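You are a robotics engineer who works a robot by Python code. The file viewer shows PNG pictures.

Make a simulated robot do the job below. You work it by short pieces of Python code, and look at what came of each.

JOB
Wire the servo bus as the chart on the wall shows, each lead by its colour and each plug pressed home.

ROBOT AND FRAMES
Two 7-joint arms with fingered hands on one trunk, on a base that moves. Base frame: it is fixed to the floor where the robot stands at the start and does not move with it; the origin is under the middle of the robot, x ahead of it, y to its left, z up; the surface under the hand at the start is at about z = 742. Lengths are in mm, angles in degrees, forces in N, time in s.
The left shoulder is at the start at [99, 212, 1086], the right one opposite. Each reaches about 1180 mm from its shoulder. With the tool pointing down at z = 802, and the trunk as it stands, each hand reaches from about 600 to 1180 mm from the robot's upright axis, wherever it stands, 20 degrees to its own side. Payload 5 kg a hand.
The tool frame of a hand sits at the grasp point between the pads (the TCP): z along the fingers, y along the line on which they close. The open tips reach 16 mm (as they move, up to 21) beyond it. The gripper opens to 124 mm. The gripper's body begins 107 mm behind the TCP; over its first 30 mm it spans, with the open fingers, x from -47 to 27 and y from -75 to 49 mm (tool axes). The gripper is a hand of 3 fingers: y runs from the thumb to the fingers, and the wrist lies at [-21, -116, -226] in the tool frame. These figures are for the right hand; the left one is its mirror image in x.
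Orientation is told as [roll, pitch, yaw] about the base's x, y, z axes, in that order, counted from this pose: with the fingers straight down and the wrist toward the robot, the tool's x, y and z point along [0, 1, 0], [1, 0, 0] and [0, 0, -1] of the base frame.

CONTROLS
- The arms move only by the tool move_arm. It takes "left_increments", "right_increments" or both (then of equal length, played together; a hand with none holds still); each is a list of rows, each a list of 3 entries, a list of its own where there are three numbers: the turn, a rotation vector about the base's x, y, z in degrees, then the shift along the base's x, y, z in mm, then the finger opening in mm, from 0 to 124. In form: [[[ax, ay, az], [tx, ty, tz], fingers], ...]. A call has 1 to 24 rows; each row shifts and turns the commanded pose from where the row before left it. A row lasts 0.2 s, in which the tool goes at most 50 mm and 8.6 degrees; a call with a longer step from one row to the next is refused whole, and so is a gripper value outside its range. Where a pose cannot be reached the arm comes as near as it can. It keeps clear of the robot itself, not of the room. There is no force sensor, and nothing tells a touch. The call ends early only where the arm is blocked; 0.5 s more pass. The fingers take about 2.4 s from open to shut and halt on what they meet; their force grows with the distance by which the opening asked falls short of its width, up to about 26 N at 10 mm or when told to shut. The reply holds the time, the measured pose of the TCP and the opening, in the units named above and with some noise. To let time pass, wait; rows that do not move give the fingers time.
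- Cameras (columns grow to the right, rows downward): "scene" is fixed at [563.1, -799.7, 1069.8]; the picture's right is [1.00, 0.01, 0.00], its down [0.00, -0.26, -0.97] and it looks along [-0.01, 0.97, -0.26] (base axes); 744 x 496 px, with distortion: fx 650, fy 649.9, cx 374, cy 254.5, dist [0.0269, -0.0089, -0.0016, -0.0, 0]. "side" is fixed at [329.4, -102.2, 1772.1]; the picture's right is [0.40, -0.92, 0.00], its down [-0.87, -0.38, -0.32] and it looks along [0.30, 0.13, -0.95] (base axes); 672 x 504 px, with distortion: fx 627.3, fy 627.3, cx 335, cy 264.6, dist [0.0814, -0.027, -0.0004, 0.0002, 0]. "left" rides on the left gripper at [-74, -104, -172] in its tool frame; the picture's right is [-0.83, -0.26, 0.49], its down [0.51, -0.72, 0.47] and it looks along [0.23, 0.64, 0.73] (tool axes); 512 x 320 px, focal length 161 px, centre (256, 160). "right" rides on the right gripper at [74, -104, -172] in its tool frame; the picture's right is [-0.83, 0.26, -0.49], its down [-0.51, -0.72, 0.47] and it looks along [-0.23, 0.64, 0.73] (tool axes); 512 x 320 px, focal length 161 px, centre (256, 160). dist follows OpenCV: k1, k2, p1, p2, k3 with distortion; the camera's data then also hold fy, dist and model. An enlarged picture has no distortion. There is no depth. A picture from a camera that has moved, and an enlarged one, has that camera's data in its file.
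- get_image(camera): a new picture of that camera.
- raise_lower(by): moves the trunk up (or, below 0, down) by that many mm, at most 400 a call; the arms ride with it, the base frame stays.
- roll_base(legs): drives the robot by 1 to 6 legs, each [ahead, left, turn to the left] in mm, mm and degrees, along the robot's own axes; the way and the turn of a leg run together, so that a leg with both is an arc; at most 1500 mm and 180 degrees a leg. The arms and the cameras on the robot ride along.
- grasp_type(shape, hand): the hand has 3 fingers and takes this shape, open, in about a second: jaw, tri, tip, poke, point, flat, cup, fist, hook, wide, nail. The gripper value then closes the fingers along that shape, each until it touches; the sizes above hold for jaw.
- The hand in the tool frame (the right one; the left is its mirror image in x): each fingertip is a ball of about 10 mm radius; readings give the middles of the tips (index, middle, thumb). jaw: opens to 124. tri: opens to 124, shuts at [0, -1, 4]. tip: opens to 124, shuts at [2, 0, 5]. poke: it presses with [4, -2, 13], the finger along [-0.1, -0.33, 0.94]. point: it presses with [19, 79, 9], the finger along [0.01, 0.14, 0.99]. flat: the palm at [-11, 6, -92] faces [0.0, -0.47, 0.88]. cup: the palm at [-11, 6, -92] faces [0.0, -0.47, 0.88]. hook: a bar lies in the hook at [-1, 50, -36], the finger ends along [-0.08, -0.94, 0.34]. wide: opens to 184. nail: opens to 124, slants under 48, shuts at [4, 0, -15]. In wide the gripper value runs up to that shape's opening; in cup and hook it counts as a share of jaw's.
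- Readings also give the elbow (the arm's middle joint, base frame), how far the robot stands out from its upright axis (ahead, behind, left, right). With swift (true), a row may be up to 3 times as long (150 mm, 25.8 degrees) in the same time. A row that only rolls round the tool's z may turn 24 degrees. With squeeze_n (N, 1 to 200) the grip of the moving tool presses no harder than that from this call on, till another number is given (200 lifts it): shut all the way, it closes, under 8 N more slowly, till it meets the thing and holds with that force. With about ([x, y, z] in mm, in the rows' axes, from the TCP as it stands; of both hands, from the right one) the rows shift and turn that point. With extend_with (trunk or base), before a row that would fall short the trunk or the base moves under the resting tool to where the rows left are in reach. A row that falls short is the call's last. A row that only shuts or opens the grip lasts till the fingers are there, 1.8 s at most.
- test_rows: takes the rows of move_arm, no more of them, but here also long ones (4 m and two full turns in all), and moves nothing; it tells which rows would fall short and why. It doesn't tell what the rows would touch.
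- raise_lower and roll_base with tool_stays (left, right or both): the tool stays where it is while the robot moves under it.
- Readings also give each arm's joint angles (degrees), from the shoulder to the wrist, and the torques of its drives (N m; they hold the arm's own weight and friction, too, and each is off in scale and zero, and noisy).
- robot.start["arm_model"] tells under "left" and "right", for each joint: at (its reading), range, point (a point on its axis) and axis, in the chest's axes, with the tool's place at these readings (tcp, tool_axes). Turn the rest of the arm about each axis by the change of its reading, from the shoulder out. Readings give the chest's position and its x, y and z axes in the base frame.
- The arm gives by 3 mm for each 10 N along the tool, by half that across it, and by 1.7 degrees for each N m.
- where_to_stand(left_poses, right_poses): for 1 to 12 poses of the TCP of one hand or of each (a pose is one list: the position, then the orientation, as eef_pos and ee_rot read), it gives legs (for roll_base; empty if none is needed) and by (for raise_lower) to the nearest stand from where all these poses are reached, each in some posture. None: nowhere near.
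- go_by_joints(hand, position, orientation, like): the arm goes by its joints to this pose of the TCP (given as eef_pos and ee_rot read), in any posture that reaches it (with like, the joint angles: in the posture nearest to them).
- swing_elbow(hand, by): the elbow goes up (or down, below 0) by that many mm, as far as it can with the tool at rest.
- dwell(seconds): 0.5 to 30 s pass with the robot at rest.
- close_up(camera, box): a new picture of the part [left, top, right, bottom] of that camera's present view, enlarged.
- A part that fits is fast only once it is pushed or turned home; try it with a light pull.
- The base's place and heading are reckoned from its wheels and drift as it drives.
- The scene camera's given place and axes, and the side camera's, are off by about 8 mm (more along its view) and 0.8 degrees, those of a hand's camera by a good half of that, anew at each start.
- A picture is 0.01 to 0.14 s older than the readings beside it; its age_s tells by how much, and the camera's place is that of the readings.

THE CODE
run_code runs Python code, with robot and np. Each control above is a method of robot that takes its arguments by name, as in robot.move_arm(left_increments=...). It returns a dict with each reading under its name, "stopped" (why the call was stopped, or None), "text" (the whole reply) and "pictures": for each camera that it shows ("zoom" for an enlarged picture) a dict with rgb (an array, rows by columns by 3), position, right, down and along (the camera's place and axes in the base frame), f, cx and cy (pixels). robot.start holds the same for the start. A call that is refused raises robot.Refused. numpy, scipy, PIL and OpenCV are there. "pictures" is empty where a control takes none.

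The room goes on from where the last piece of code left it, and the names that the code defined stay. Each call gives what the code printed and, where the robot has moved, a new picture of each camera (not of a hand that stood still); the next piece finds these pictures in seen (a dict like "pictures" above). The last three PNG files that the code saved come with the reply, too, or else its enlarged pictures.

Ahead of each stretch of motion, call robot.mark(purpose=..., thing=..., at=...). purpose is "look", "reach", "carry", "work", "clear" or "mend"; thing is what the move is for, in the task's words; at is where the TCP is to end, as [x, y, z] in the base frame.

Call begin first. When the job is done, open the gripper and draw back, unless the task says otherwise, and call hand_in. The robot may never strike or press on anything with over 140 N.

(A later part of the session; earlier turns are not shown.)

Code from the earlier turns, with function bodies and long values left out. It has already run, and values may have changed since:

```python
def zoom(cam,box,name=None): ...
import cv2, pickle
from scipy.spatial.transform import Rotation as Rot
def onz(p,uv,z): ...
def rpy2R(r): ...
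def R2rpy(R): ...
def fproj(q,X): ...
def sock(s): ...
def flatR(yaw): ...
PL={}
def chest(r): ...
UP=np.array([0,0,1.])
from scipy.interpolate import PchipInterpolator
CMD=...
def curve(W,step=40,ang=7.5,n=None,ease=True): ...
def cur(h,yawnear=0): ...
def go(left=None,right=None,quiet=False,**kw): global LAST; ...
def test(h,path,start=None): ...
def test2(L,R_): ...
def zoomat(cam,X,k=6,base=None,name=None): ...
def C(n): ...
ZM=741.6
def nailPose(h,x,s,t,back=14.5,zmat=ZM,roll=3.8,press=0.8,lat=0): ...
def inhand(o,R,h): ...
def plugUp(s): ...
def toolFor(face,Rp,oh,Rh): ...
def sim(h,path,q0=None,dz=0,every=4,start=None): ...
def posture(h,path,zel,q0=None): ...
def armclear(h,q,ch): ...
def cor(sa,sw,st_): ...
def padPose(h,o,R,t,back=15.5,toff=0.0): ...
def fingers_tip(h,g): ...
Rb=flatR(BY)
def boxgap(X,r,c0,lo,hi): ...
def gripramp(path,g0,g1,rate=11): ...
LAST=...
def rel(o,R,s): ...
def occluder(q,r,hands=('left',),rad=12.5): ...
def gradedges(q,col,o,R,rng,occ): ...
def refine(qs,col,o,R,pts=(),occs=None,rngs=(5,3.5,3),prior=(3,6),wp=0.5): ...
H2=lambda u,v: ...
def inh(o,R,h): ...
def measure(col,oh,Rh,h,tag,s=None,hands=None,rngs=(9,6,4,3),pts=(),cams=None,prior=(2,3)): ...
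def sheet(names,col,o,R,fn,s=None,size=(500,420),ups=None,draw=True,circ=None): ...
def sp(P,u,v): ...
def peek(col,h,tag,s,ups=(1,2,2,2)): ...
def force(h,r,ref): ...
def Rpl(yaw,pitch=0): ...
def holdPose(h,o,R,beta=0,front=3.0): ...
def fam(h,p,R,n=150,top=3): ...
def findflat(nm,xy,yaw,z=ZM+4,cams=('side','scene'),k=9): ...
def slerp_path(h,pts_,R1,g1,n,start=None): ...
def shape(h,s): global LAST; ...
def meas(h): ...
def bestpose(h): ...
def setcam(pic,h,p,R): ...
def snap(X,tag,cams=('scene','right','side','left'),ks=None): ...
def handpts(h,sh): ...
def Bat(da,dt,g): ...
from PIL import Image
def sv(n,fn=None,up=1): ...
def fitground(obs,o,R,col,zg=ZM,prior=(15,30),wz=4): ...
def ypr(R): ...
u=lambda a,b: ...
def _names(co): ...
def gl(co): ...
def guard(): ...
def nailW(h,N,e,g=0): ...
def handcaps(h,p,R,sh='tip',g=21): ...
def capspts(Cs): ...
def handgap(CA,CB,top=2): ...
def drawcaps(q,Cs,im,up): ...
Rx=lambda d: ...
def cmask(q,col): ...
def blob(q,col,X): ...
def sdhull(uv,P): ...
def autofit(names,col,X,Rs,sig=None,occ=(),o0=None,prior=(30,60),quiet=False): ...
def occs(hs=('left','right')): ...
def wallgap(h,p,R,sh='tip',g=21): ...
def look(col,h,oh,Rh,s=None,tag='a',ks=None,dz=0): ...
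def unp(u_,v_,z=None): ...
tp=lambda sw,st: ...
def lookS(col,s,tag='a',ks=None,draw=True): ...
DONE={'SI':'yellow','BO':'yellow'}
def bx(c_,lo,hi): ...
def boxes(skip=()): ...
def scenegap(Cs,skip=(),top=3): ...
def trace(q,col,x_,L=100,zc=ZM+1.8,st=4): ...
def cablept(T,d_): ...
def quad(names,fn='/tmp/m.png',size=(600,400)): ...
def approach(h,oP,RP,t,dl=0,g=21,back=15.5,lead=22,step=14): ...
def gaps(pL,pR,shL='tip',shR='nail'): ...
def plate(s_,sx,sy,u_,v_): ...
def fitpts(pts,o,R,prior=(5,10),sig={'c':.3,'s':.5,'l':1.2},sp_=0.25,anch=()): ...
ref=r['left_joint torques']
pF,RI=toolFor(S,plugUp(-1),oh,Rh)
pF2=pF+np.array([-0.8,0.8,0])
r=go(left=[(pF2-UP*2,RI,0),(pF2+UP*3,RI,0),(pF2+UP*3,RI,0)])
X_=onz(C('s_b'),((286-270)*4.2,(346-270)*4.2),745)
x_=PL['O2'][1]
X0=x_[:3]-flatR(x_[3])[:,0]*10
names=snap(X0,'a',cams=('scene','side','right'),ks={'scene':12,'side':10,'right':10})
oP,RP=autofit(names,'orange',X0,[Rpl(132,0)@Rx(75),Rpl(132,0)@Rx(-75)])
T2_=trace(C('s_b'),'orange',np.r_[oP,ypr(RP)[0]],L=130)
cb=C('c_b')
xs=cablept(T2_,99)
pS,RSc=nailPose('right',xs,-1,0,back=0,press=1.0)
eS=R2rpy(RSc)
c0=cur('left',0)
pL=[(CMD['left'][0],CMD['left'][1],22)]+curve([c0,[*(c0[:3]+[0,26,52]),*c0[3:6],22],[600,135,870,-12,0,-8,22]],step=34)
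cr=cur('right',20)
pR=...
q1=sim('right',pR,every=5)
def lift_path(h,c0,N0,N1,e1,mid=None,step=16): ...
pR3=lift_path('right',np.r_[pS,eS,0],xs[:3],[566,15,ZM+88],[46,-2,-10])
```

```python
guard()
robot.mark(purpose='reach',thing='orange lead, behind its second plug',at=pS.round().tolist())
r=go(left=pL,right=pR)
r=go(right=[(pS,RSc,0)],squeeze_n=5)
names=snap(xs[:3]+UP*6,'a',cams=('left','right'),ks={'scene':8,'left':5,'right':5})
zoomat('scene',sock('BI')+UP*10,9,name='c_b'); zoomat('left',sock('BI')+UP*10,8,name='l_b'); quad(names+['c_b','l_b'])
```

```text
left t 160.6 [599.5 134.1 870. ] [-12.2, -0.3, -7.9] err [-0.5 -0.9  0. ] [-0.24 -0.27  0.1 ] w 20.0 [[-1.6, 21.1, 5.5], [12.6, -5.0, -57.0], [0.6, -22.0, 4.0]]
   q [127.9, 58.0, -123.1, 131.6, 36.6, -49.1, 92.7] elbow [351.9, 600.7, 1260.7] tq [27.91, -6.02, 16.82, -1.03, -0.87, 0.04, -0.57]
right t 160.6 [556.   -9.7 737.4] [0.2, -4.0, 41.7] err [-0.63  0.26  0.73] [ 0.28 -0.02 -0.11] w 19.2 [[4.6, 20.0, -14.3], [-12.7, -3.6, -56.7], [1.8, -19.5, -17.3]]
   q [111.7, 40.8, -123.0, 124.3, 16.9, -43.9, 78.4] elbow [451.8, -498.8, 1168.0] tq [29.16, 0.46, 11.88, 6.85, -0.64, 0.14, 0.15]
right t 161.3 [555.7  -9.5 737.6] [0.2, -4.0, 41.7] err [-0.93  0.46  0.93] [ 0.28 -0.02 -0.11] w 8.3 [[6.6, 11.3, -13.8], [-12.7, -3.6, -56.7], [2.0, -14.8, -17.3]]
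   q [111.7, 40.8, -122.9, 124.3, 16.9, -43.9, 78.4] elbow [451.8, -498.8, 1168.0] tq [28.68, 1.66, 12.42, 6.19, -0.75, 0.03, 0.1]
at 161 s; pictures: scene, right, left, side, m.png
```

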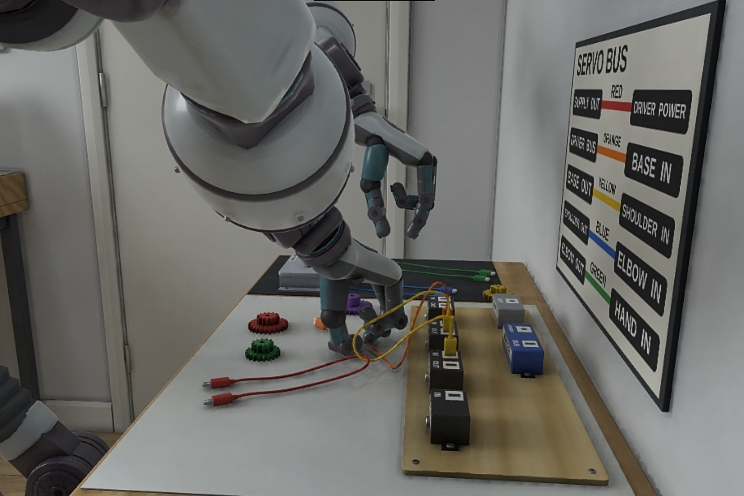

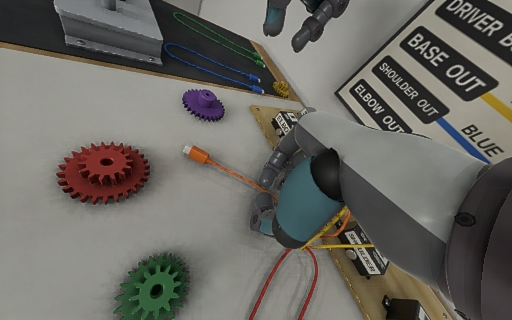

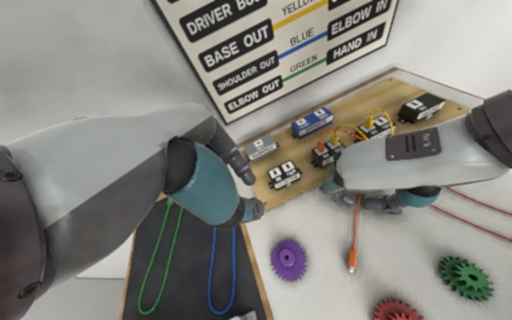

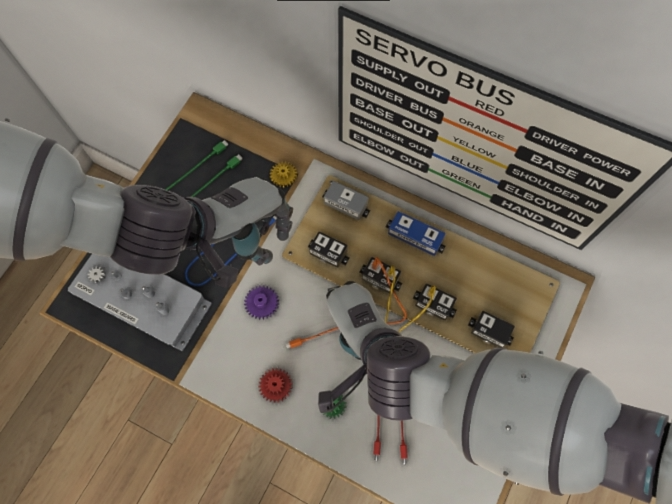

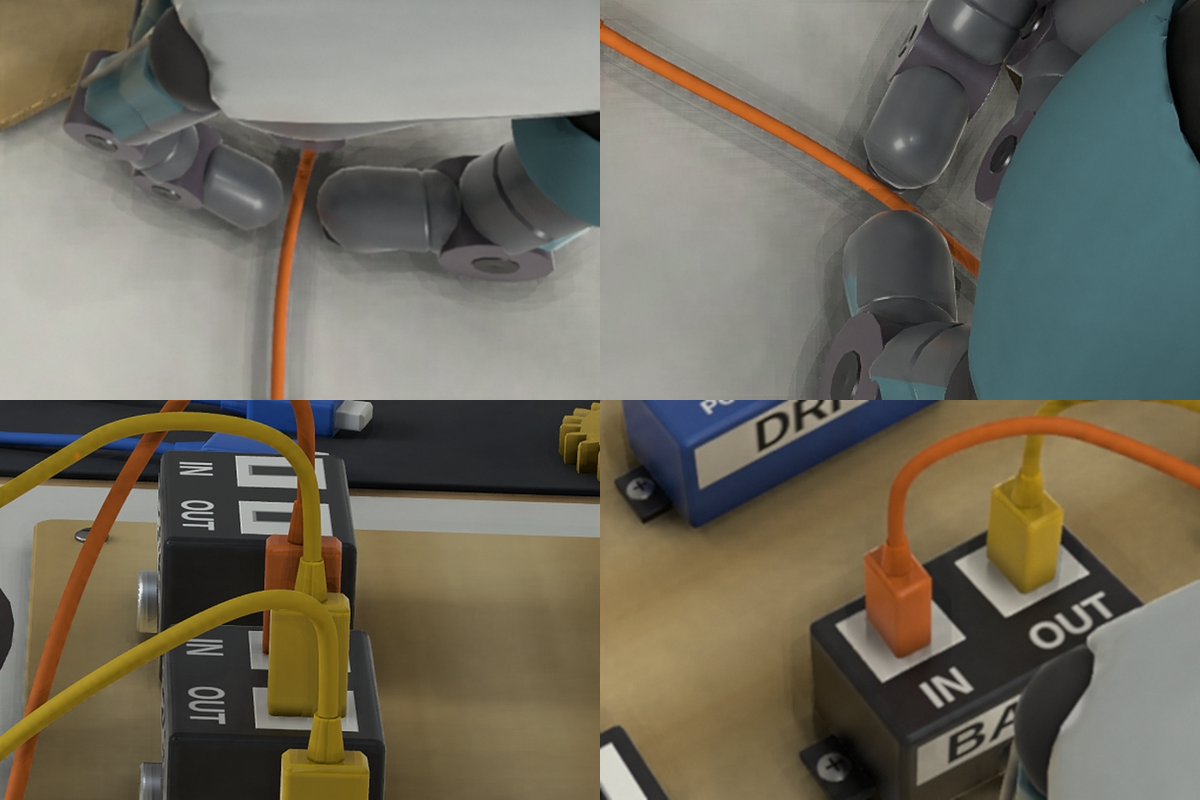

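```python
guard()
r=go(right=[(pS,RSc,0),(pS+UP*0.7,RSc,0),(pS+UP*0.7,RSc,0)])
names=snap(xs[:3]+UP*6,'a',cams=('left','right'),ks={'scene':8,'left':7,'right':7}); quad(names)
```

```text
right t 162.4 [556.2  -9.9 737.3] [0.2, -4.0, 41.7] err [-0.43  0.06 -0.07] [ 0.28 -0.02 -0.11] w 0.0 [[6.8, 6.4, -14.9], [-11.8, -4.7, -59.5], [2.3, -11.0, -17.4]]
   q [111.7, 40.8, -122.9, 124.3, 16.9, -43.9, 78.4] elbow [450.1, -501.3, 1166.5] tq [30.82, 0.19, 12.82, 7.12, -0.59, 0.0, 0.02]
at 163 s; pictures: scene, right, side, m.png
```

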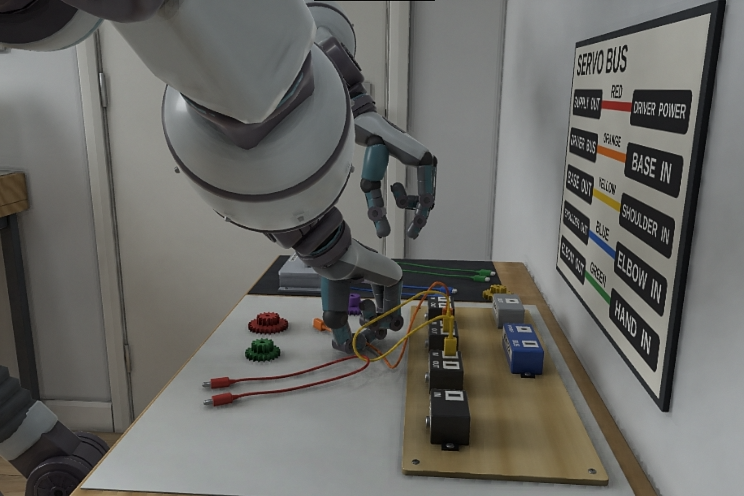

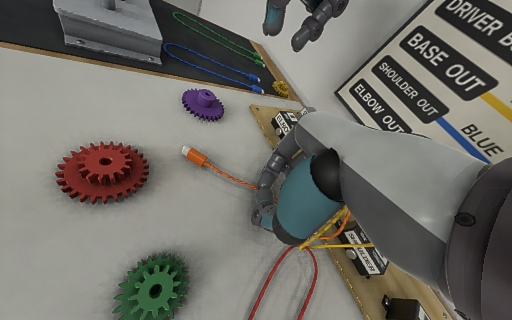

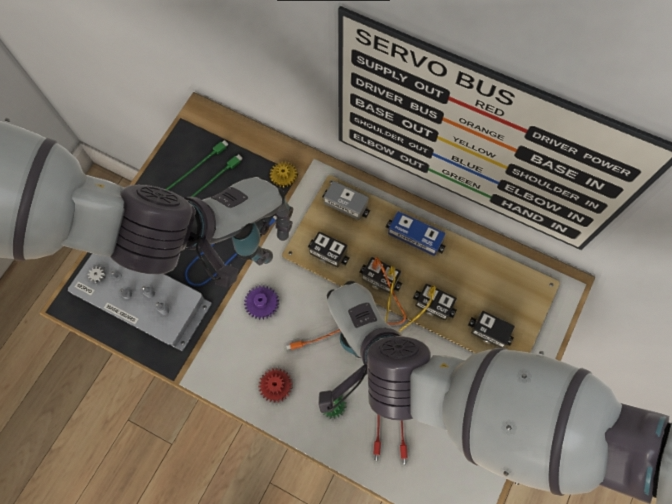

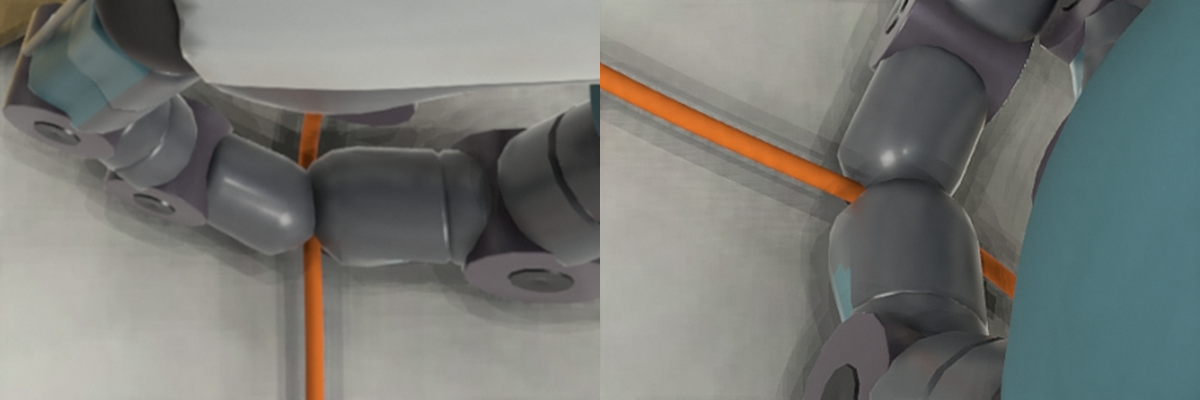

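```python
guard()
print(test('right',pR3).split('\n')[0])
robot.mark(purpose='carry',thing='orange lead',at=pR3[-1][0].round().tolist())
r=go(right=pR3)
X0=np.array([578,70,795.])
names=snap(X0,'a',cams=('scene','right','side','left'),ks={'scene':7,'side':6,'left':5,'right':5}); quad(names)
```

```text
every row is in reach
right t 166.5 [567.3  15.3 824.1] [46.1, -2.4, -10.3] err [-0.38  0.57  0.17] [ 0.03 -0.41 -0.3 ] w 0.0 [[7.2, 5.6, -14.5], [-12.1, -3.9, -68.8], [3.3, -10.1, -15.9]]
   q [85.2, 51.7, -96.1, 131.8, -3.5, -52.9, 134.4] elbow [344.9, -566.6, 1049.8] tq [24.67, 7.73, 12.89, 12.01, -1.34, 0.07, 0.09]
at 168 s; pictures: scene, right, side, m.png
```

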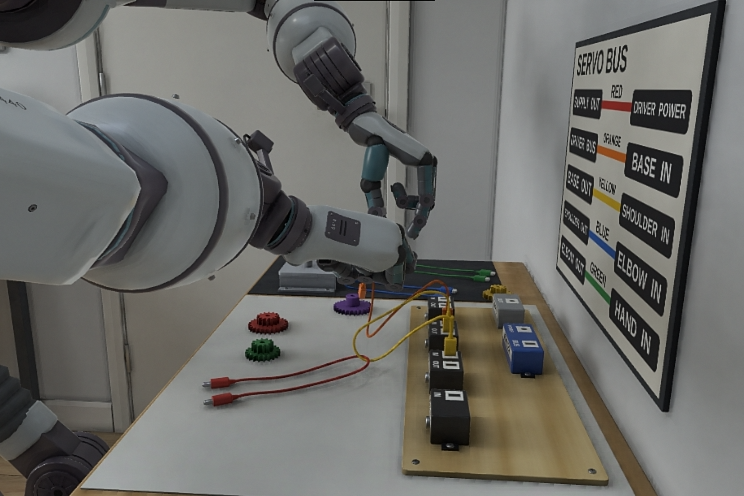

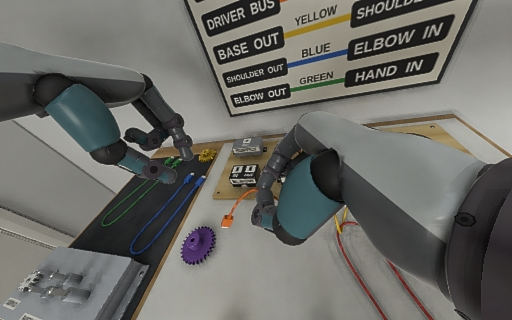

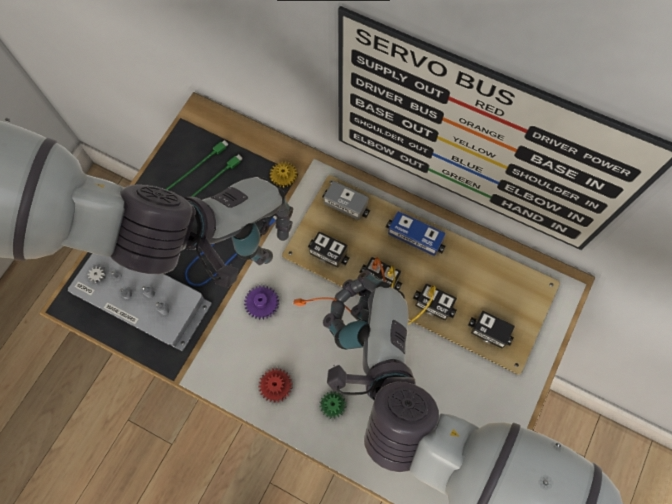

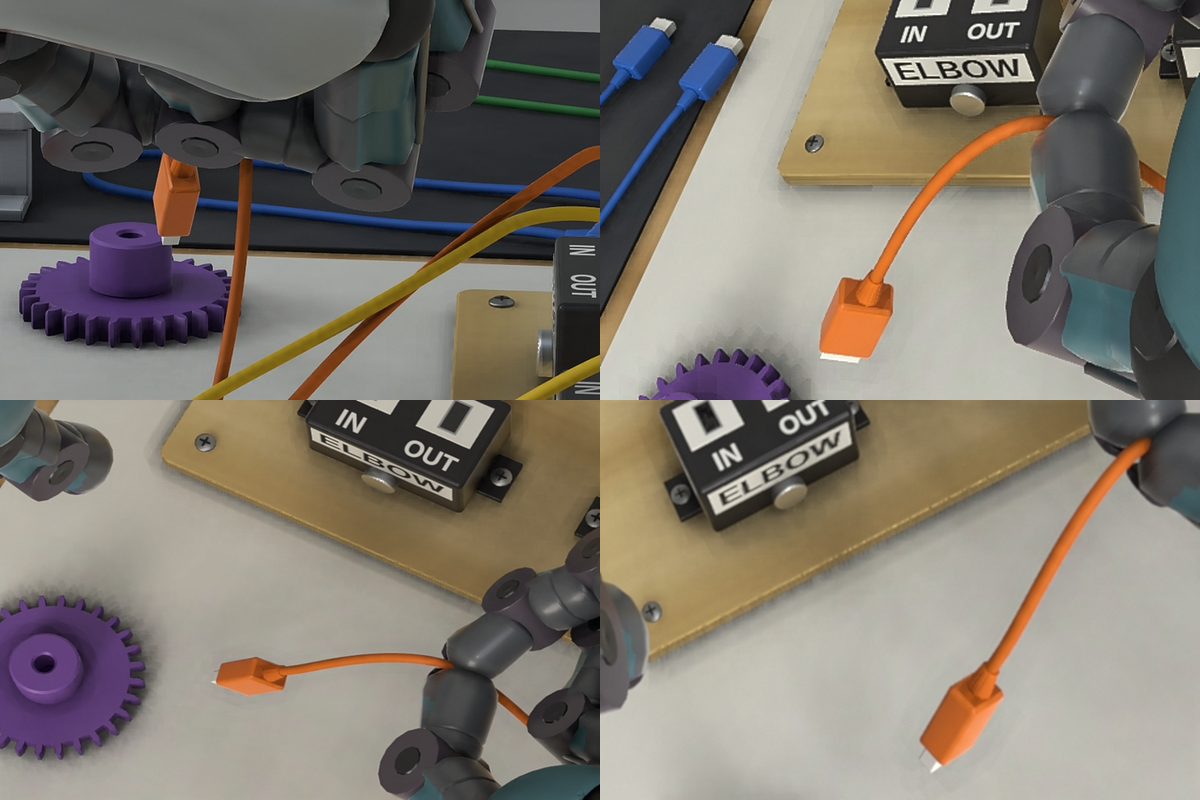

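```python
guard()
X0=np.array([548,72,792.])
names=snap(X0,'a',cams=('scene','right','side','left'),ks={'scene':11,'side':9,'left':8,'right':7})
oP,RP=autofit(names,'orange',X0,[Rpl(105,60)@Rx(-60),Rpl(105,60)@Rx(60),Rpl(105,60)],occ=occs(('right',))); sheet(names,'orange',oP,RP,'/tmp/m.png',size=(600,400),ups=(1,2,2,2))
CB=handcaps('right',*CMD['right'][:2],'nail',0)
for dl in(0,180,90,-90):
  for t in(60,70,80):
    p_,R_=padPose('left',oP,RP@Rx(dl),t); print(dl,t,p_.round(0),R2rpy(R_).round(0),handgap(handcaps('left',p_,R_),CB,2))
```

```text
fit [547.19  77.94 783.56] [101.5  54.7 -89.9] cost [np.float64(8.4), np.float64(8.4), np.float64(240.8)] n [('c_a', 74), ('r_a', 89), ('s_a', 72), ('l_a', 93)] shifts [-0.1 -0.  -0.4  0.2  0.2 -0.1  0.   0.2] sd [0.3 0.6 0.5 0.5 0.4 0.6]
0 60 [546.  67. 799.] [-30. -35. 101.] [(-39, 'wrist', 'flange'), (-35, 'wrist', 'wrist')]
0 70 [547.  67. 800.] [-20. -35. 101.] [(-44, 'palm', 'thenar'), (-37, 'flange', 'palm')]
0 80 [548.  67. 800.] [-10. -35. 101.] [(-44, 'flange', 'palm'), (-33, 'palm', 'palm')]
180 60 [552.  67. 799.] [-30.  35. -79.] [(-19, 'idx1', 'idx2'), (-15, 'palm', 'idx2')]
180 70 [552.  67. 799.] [-20.  35. -79.] [(-27, 'palm', 'idx2'), (-24, 'palm', 'idx1')]
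180 80 [551.  67. 800.] [-10.  35. -79.] [(-22, 'mid1', 'idx2'), (-21, 'palm', 'idx2')]
90 60 [549.  70. 801.] [ 5.  0. 11.] [(-4, 'cam', 'bracket'), (0, 'cam', 'cam')]
90 70 [550.  69. 801.] [15.  0. 11.] [(-26, 'wrist', 'cam'), (-14, 'cam', 'flange')]
90 80 [550.  68. 801.] [25.  0. 11.] [(-57, 'wrist', 'cam'), (-48, 'cam', 'flange')]
-90 60 [549.  65. 797.] [ -65.   -0. -169.] [(-27, 'palm', 'mid1'), (-26, 'thenar', 'idx2')]
-90 70 [549.  65. 798.] [ -55.   -0. -169.] [(-33, 'palm', 'mid3'), (-32, 'palm', 'mid1')]
-90 80 [549.  65. 799.] [ -45.   -0. -169.] [(-32, 'palm', 'idx1'), (-28, 'palm', 'thenar')]
at 168 s; pictures: m.png
```

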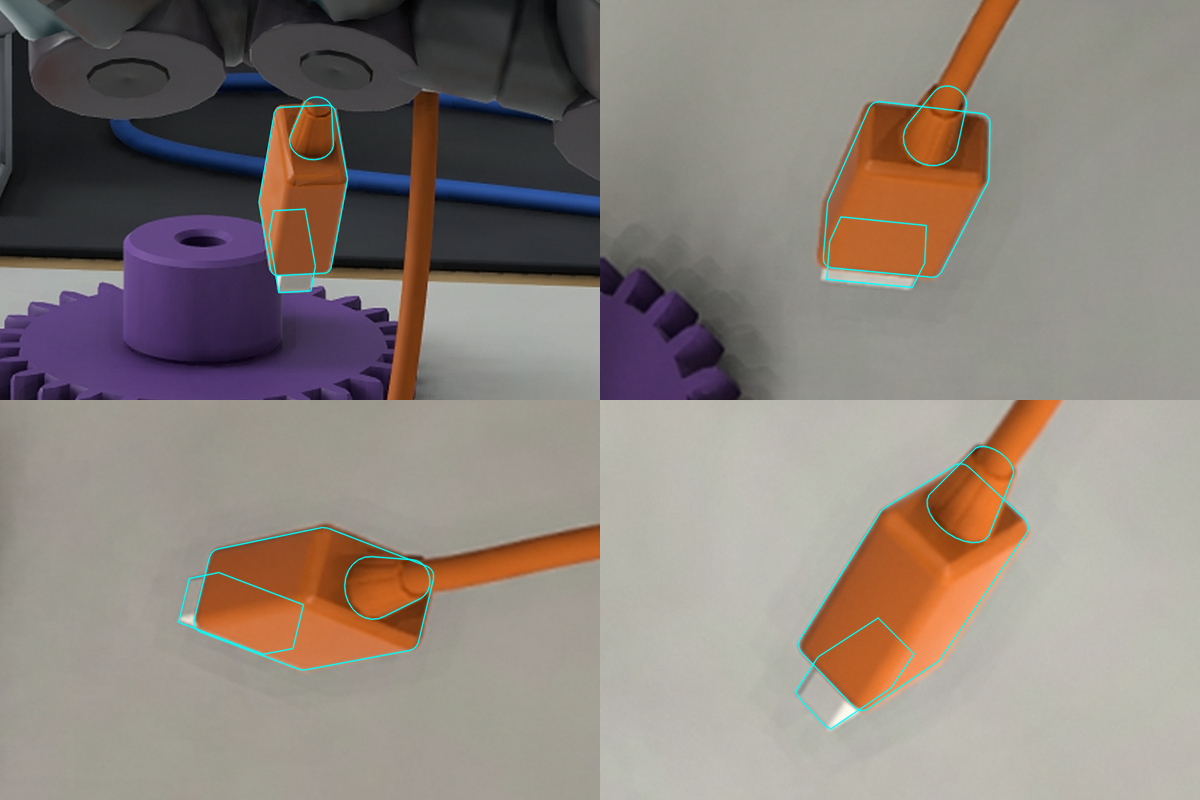

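```python
guard()
ch=chest(LAST)
p_,R_=padPose('left',oP,RP@Rx(90),55); oh,Rh=(oP-p_)@R_,R_.T@RP
for s_ in(1,-1):
    pp,RR=toolFor(sock('BUS')+UP*20,plugUp(s_),oh,Rh); e_=R2rpy(RR); print(s_,pp.round(0),e_.round(0),scenegap(handcaps('left',pp,RR,'tip',10)))
    if e_[2]>0:
        fam('left',pp,RR)
        pth=curve([cur('left',0),[560,75,870,0,0,11,20],[660,0,880,-20,0,45,20],[*pp,*e_,20]]); print(test('left',pth).split('\n')[0])
print([ (j['range']) for j in robot.start['arm_model']['left']['joints']] if 'joints' in robot.start['arm_model']['left'] else robot.start['arm_model']['left'].keys())
zoom('scene',[330,260,480,380],'c_b'); zoom('side',[280,250,440,370],'s_b'); sv('c_b',up=1.6); sv('s_b',up=1.6)
```

```text
1 [746. -79. 817.] [-35.   0.  86.] [(26, 'drv', 'th2'), (49, 'bBI', 'mid1'), (50, 'bBO', 'mid1')]
    11 [ 128.   -5. -133.   91.   71.  -87. -161.] [ 545.  140. 1287.] [ 591. -184.  989.]
    20 [ 123.   -1. -127.   91. -115.   93.   17.] [ 551.  171. 1251.] [ 591. -184.  989.]
left hand would fall short: row 15, 16 (row 15: joint 6, 7 at its end (1 is at the shoulder); short by 4.0 mm and 2.0 degrees; the last pose is in reach with the trunk moved by 100.0 mm; with extend_with the robot looks for a place from which the rows are in reach)
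-1 [752. -80. 817.] [-35.   0. -94.] [(-144, 'wall', 'wrist'), (26, 'drv', 'th2'), (57, 'board', 'th2')]
dict_keys(['at', 'range', 'point', 'axis', 'slides', 'tcp', 'tool_axes', 'ax', 'pt'])
at 168 s; pictures: scene, side, c_b.png, s_b.png
```

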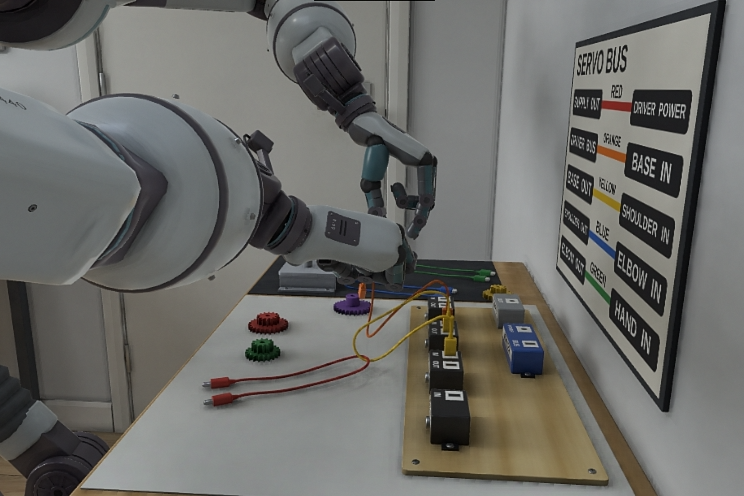

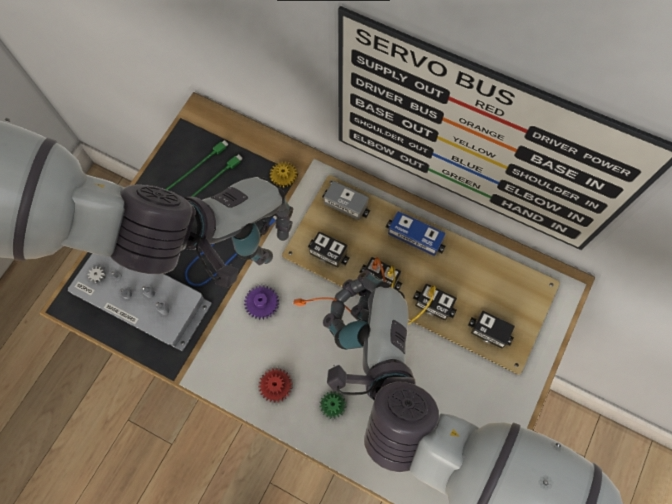

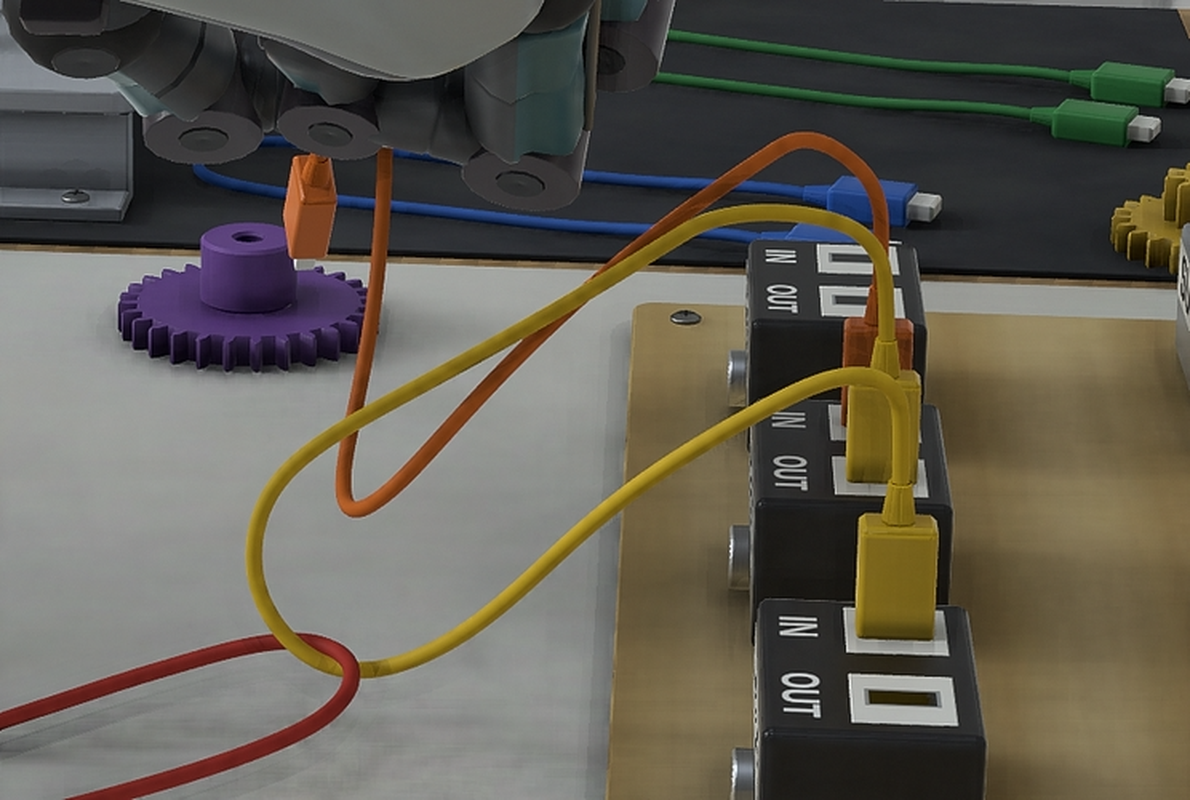

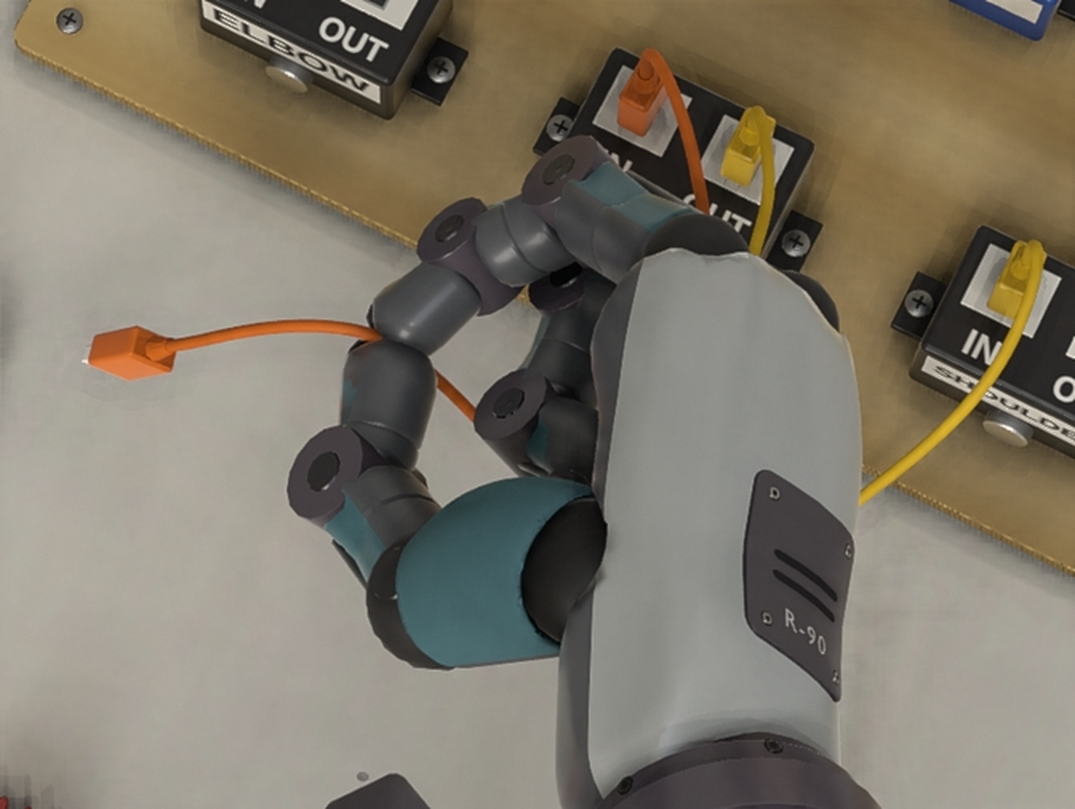

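```python
guard()
from scipy.optimize import minimize
LS=9.0
def rod(base,tan0,T0,Lc,cage=None,gw=1/52.**3,gp=1/40.**2,it=1500,Ltot=333,cone=22):
    """lead from a seated plug's boot to a free plug; cage=(free length, point, axis). EI=1."""
    n_=len(T0); l=Ltot/n_; ic=None if cage is None else int(round((Ltot-cage[0])/l))
    Bx=[(c_,lo,hi) for n2,(c_,lo,hi) in boxes().items() if n2 in('board','E','B','S','H','drv','sup')]
    def E(v):
        V=v.reshape(-1,3); nv=np.linalg.norm(V,axis=1,keepdims=True); T=V/nv; X_=base+np.cumsum(T,0)*l
        gT=np.zeros_like(T); gX=np.zeros_like(T); D=np.diff(np.vstack([tan0,T]),axis=0); k_=np.full(n_,1/l); k_[0]=2/l
        e=.5*(k_*(D**2).sum(1)).sum(); gT+=D*k_[:,None]; gT[:-1]-=(D*k_[:,None])[1:]
        e+=gw*l*X_[:,2].sum()+gp*(X_[-1,2]+17*T[-1,2]); gX[:,2]+=gw*l; gX[-1,2]+=gp; gT[-1,2]+=17*gp
        kc=2e-3; pen=np.minimum(X_[:,2]-ZM-1.6,0); e+=.5*kc*(pen**2).sum(); gX[:,2]+=kc*pen
        for s_,h_ in((7,4),(27,4),(33,2)):
            pen=min(X_[-1,2]+s_*T[-1,2]-ZM-h_,0); e+=.5*kc*pen**2; gX[-1,2]+=kc*pen; gT[-1,2]+=kc*pen*s_
        for c_,lo,hi in Bx:
            L_=(X_-c_)@Rb; d_=np.c_[L_-lo+1.6,hi+1.6-L_]; d_[:,2]=99; j=d_.argmin(1); m_=d_.min(1); ins=m_>0
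            if ins.any():
                e+=.5*kc*(m_[ins]**2).sum(); G=np.vstack([np.eye(3),-np.eye(3)])[j[ins]]@Rb.T; gX[ins]+=kc*m_[ins,None]*G
        if cage is not None:
            d_=X_[ic-1]-cage[1]; e+=.5*kc*d_@d_; gX[ic-1]+=kc*d_
            tm=(T[ic-1]+T[ic]); nt=np.linalg.norm(tm); pen=min(tm@cage[2]/nt-np.cos(np.radians(cone)),0); e+=.5*3*pen**2; g_=3*pen*(cage[2]-tm*(tm@cage[2])/nt**2)/nt; gT[ic-1]+=g_; gT[ic]+=g_
        gT+=l*np.cumsum(gX[::-1],0)[::-1]; g_=(gT-T*(gT*T).sum(1,keepdims=True))/nv
        return e*100,g_.ravel()*100
    s_=minimize(E,T0.ravel(),jac=True,method='L-BFGS-B',options=dict(maxiter=it,maxcor=40,ftol=1e-12,gtol=1e-7)); T=s_.x.reshape(-1,3); T/=np.linalg.norm(T,axis=1,keepdims=True)
    return T,np.vstack([base,base+np.cumsum(T,0)*l])
def transport(tan0,w0,T):
    t_,w_=np.array(tan0,float),np.array(w0,float)
    for t2 in T:
        ax=np.cross(t_,t2); s_=np.linalg.norm(ax)
        if s_>1e-9: w_=Rot.from_rotvec(ax/s_*np.arctan2(s_,t_@t2)).apply(w_)
        t_=t2
    return np.array([t_,w_,np.cross(t_,w_)]).T
def initT(P,n_=37):
    P=np.array(P,float); u_=np.r_[0,np.cumsum(np.linalg.norm(np.diff(P,axis=0),axis=1))]; F=PchipInterpolator(u_/u_[-1],P)(np.linspace(0,1,n_+1)); T=np.diff(F,axis=0); return T/np.linalg.norm(T,axis=1,keepdims=True)
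def cageof(h,p,R,free,sg=1):
    m=1 if h=='right' else -1; return (free,p+R@np.array([4.5*m,-1.5,-6.5]),R[:,0]*m*sg)
def showrod(X_,nms,fn='/tmp/m.png',up=1):
    ims=[]
    for n_ in nms:
        q=C(n_); im=q['rgb'].copy()
        for uv in fproj(q,X_): cv2.circle(im,(int(uv[0]),int(uv[1])),2,(0,255,255),-1)
        ims.append(np.array(Image.fromarray(im).resize((700,int(700*im.shape[0]/im.shape[1]))))[:470])
    Image.fromarray(np.hstack([np.pad(i_,((0,470-len(i_)),(0,0),(0,0))) for i_ in ims])).save(fn)
base=sock('BI')+UP*27.3
T0=initT([base,base+[0,-2,20],[640,-30,828],[595,-55,795],[560,-55,770],[562,-15,800],[566,15,830],[557,50,830],[550,62,805]])
cg=cageof('right',*CMD['right'][:2],72)
for gw,gp in((52,40),(60,34),(70,34),(70,28)):
    T,X_=rod(base,UP,T0,0,cg,1/gw**3,1/gp**2); Rm=transport(UP,Rb[:,0],T); print(gw,gp,(X_[-1]+T[-1]*27.3).round(0),ypr(Rm))
    if (gw,gp)==(60,34): showrod(X_,['c_b','s_b'])
print(oP,ypr(RP))
```

```text
52 40 [575.  74. 764.] [ 81.3  66.7 -26.8]
60 34 [574.  68. 761.] [ 81.3  71.9 -29.7]
70 34 [574.  70. 762.] [ 81.1  70.8 -30. ]
70 28 [573.  60. 756.] [ 81.3  78.3 -30.5]
[547.19  77.94 783.56] [101.5  54.7 -89.9]
at 168 s; pictures: m.png
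```

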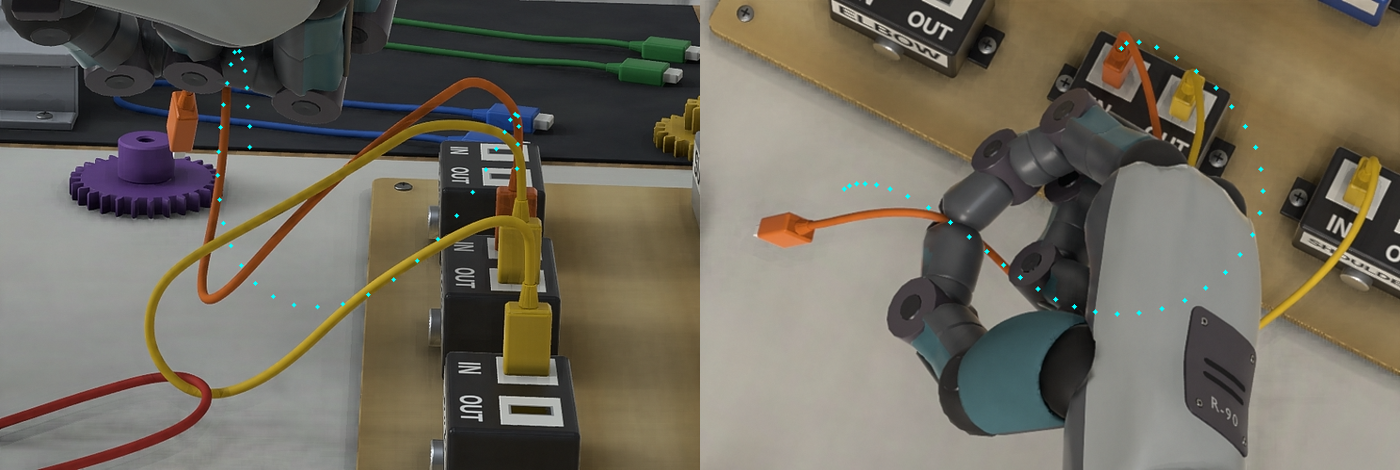

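```python
guard()
pB_,RB_,_=CMD['right']; N=pB_+RB_@np.array([4.5,-1.5,-6.5])
def turnB(h,ang,dN=(0,0,0),n=None):
    p0,R0_,g0=CMD[h]; m=1 if h=='right' else -1; off=np.array([4.5*m,-1.5,-6.5]); N_=p0+R0_@off; n=n or int(abs(ang)/6.5)+2
    w=np.ones(n); w[0]=.6; w[-1]=.5; out=[]
    for f_ in np.cumsum(w)/w.sum():
        Rn=R0_@Rx(ang*f_*m); out.append((N_+np.array(dN)*f_-Rn@off,Rn,g0))
    return out
pR=turnB('right',55,(-4,4,14)); print(R2rpy(pR[-1][1]).round(),test('right',pR).split('\n')[0],scenegap(handcaps('right',*pR[-1][:2],'nail',0)),handgap(handcaps('left',*CMD['left'][:2]),handcaps('right',*pR[-1][:2],'nail',0)))
Cb=handcaps('right',*pR[-1][:2],'nail',0)
for hd,ro in((80,-35),(100,-35),(100,-90)):
    Rg=Rpl(hd,57)@Rx(ro); og=N+[-4,4,14]+flatR(hd)[:,0]*64-UP*47
    print(hd,ro,[(t,R2rpy(padPose('left',og,Rg@Rx(0 if ro>-60 else 90),t)[1]).round(),handgap(handcaps('left',*padPose('left',og,Rg@Rx(0 if ro>-60 else 90),t)),Cb,1)[0]) for t in(60,70)])
```

```text
[59. 33. 35.] every row is in reach [(17, 'bBI', 'mid1'), (23, 'pBI', 'mid1'), (25, 'bBO', 'mid1')] [(86, 'idx3', 'idx1'), (86, 'idx3', 'idx2')]
80 -35 [(60, array([ -2., -18.,  20.]), (26, 'idx2', 'idx2')), (70, array([  8., -18.,  20.]), (22, 'thenar', 'th1'))]
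100 -35 [(60, array([ -2., -18.,  40.]), (26, 'thenar', 'th1')), (70, array([  8., -18.,  40.]), (12, 'thenar', 'th1'))]
100 -90 [(60, array([ 3.,  0., 10.]), (21, 'idx2', 'idx2')), (70, array([13.,  0., 10.]), (17, 'idx2', 'idx2'))]
at 168 s; pictures: scene, side
```

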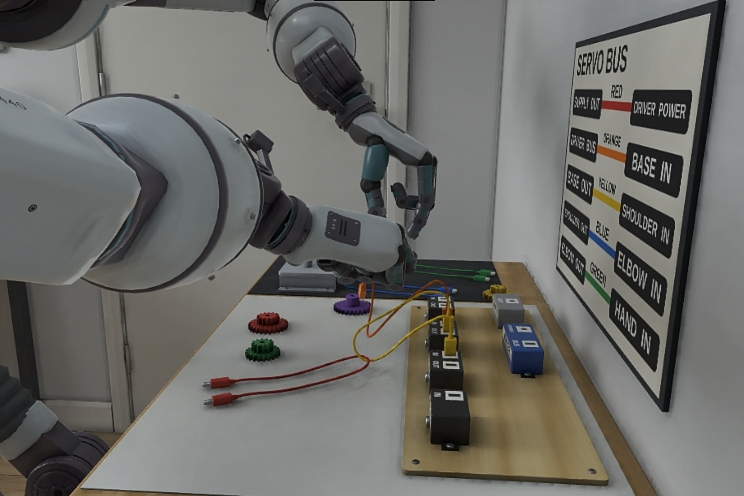

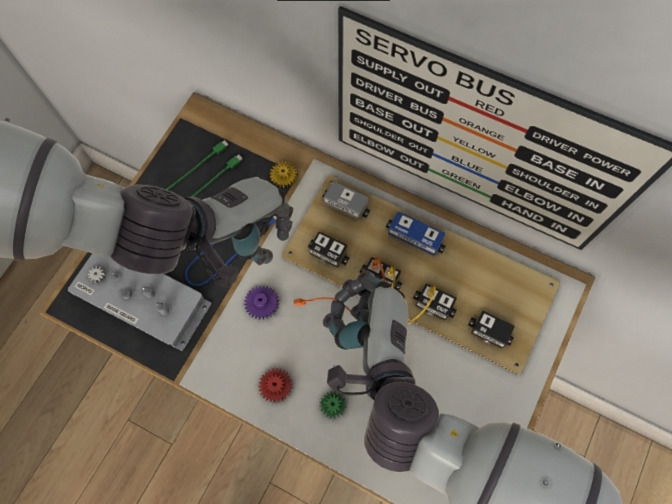

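```python
guard()
robot.mark(purpose='carry',thing='orange lead, turn its plug flat',at=pR[-1][0].round().tolist())
zoomat('left',N,12,name='l_1')
r=go(right=[tuple(CMD['right'])]*2,squeeze_n=20)
zoomat('left',N,12,name='l_2'); zoomat('side',N+[-10,30,-20],7,name='s_2'); zoomat('right',N+[-10,30,-20],5,name='r_2'); quad(['l_1','l_2','s_2','r_2'])
```

```text
right t 168.8 [567.1  15.1 824. ] [46.1, -2.4, -10.3] err [-0.58  0.37  0.07] [ 0.03 -0.41 -0.3 ] w 0.0 [[7.4, 2.8, -14.9], [-11.6, -3.2, -69.5], [2.0, -7.6, -17.3]]
   q [85.2, 51.7, -96.1, 131.8, -3.5, -52.9, 134.4] elbow [344.9, -566.6, 1049.8] tq [25.07, 6.89, 13.02, 11.38, -1.35, 0.21, -0.03]
at 170 s; pictures: scene, side, m.png
```

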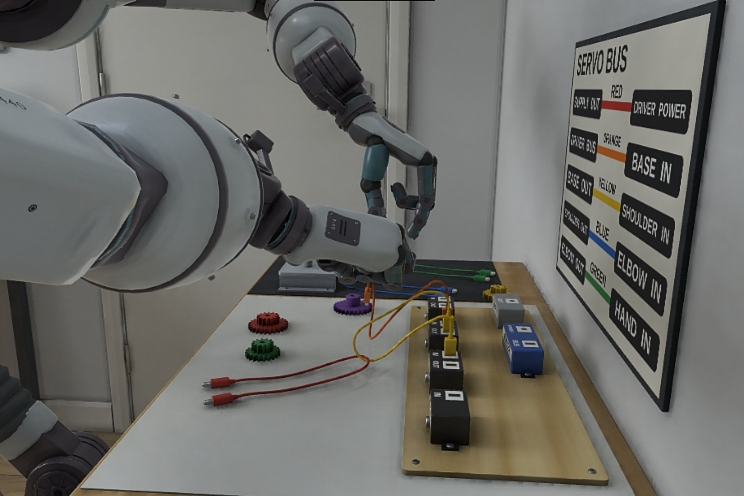

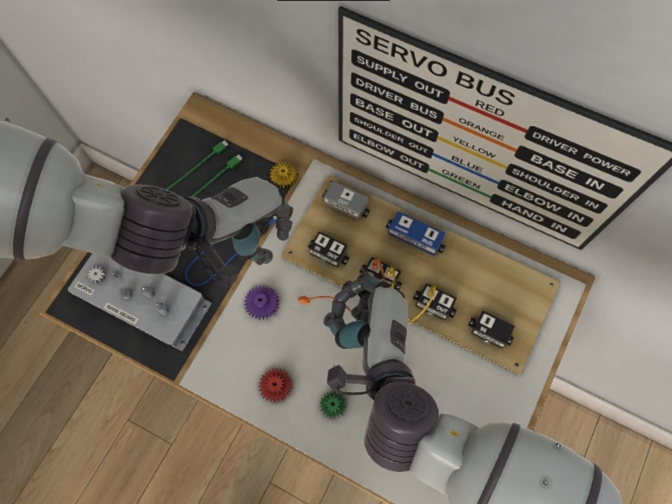

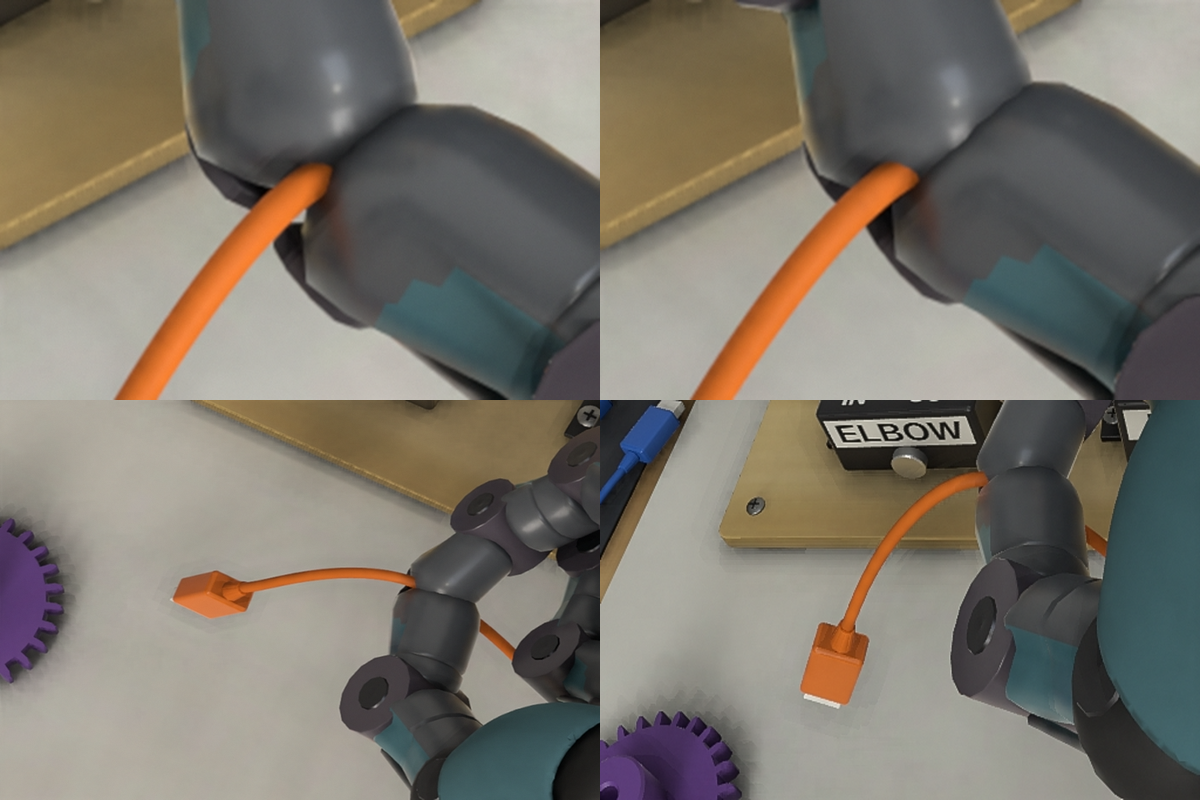

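```python
guard()
def turnB(h,ang,dN=(0,0,0),n=None,ax=(0.93,-0.37,0),off=(4.7,-2,-13)):
    p0,R0_,g0=CMD[h]; m=np.array([1 if h=='right' else -1,1,1.]); off=np.array(off)*m; N_=p0+R0_@off; n=n or int(abs(ang)/6.5)+2; a_=np.array(ax)*m; a_/=np.linalg.norm(a_)
    w=np.ones(n); w[0]=.6; w[-1]=.5; out=[]
    for f_ in np.cumsum(w)/w.sum():
        Rn=R0_@Rot.from_rotvec(a_*np.radians(ang*f_)).as_matrix(); out.append((N_+np.array(dN)*f_-Rn@off,Rn,g0))
    return out
pR=turnB('right',55,(0,4,12)); print(R2rpy(pR[-1][1]).round(),test('right',pR).split('\n')[0],scenegap(handcaps('right',*pR[-1][:2],'nail',0)),handgap(handcaps('left',*CMD['left'][:2]),handcaps('right',*pR[-1][:2],'nail',0)))
Cb=handcaps('right',*pR[-1][:2],'nail',0)
for hd,ro in((100,-35),(100,-50)):
    Rg=Rpl(hd,60)@Rx(ro); og=oP+[4,0,8]
    print(hd,ro,[(t,R2rpy(padPose('left',og,Rg,t)[1]).round(),handgap(handcaps('left',*padPose('left',og,Rg,t)),Cb,1)[0]) for t in(55,60,70)])
```

```text
[36. 38. 24.] every row is in reach [(27, 'bBI', 'mid1'), (31, 'pBI', 'mid1'), (34, 'B', 'mid1')] [(88, 'idx3', 'idx1'), (89, 'idx3', 'idx2')]
100 -35 [(55, array([-10., -17.,  41.]), (28, 'thenar', 'th1')), (60, array([ -5., -17.,  41.]), (21, 'thenar', 'th1')), (70, array([  5., -17.,  41.]), (7, 'thenar', 'th1'))]
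100 -50 [(55, array([-15., -23.,  56.]), (20, 'thenar', 'th1')), (60, array([-10., -23.,  56.]), (13, 'thenar', 'th1')), (70, array([  0., -23.,  56.]), (-1, 'thenar', 'th1'))]
at 170 s; pictures: scene, side
```

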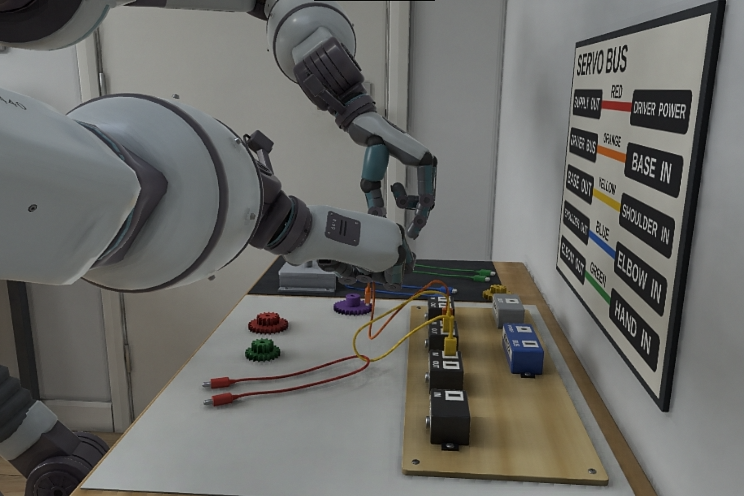

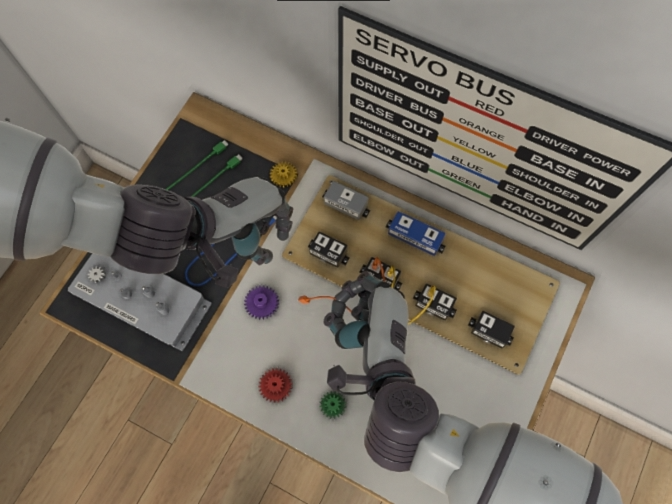

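```python
guard()
pR=turnB('right',65,(0,4,14)); print(R2rpy(pR[-1][1]).round(),test('right',pR).split('\n')[0],scenegap(handcaps('right',*pR[-1][:2],'nail',0)),wallgap('right',*pR[-1][:2]))
r=go(right=pR)
X0=np.array([556,72,800.])
names=snap(X0,'a',cams=('scene','right','side','left'),ks={'scene':8,'side':7,'left':6,'right':5}); quad(names)
```

```text
[37. 45. 32.] every row is in reach [(25, 'bBI', 'mid1'), (29, 'pBI', 'mid1'), (32, 'B', 'mid1')] 87.0
right t 172.7 [555.3  12.7 839.8] [37.0, 45.0, 31.6] err [-0.02  0.28  0.27] [ 0.19 -0.13 -0.12] w 0.0 [[6.9, 4.7, -15.3], [-12.0, -2.9, -70.8], [1.5, -9.3, -15.6]]
   q [116.8, 35.5, -112.8, 102.3, 113.5, -54.4, 46.6] elbow [482.9, -463.9, 1211.8] tq [37.76, 0.65, 16.36, 2.44, 0.54, 0.15, 0.02]
at 173 s; pictures: scene, right, side, m.png
```

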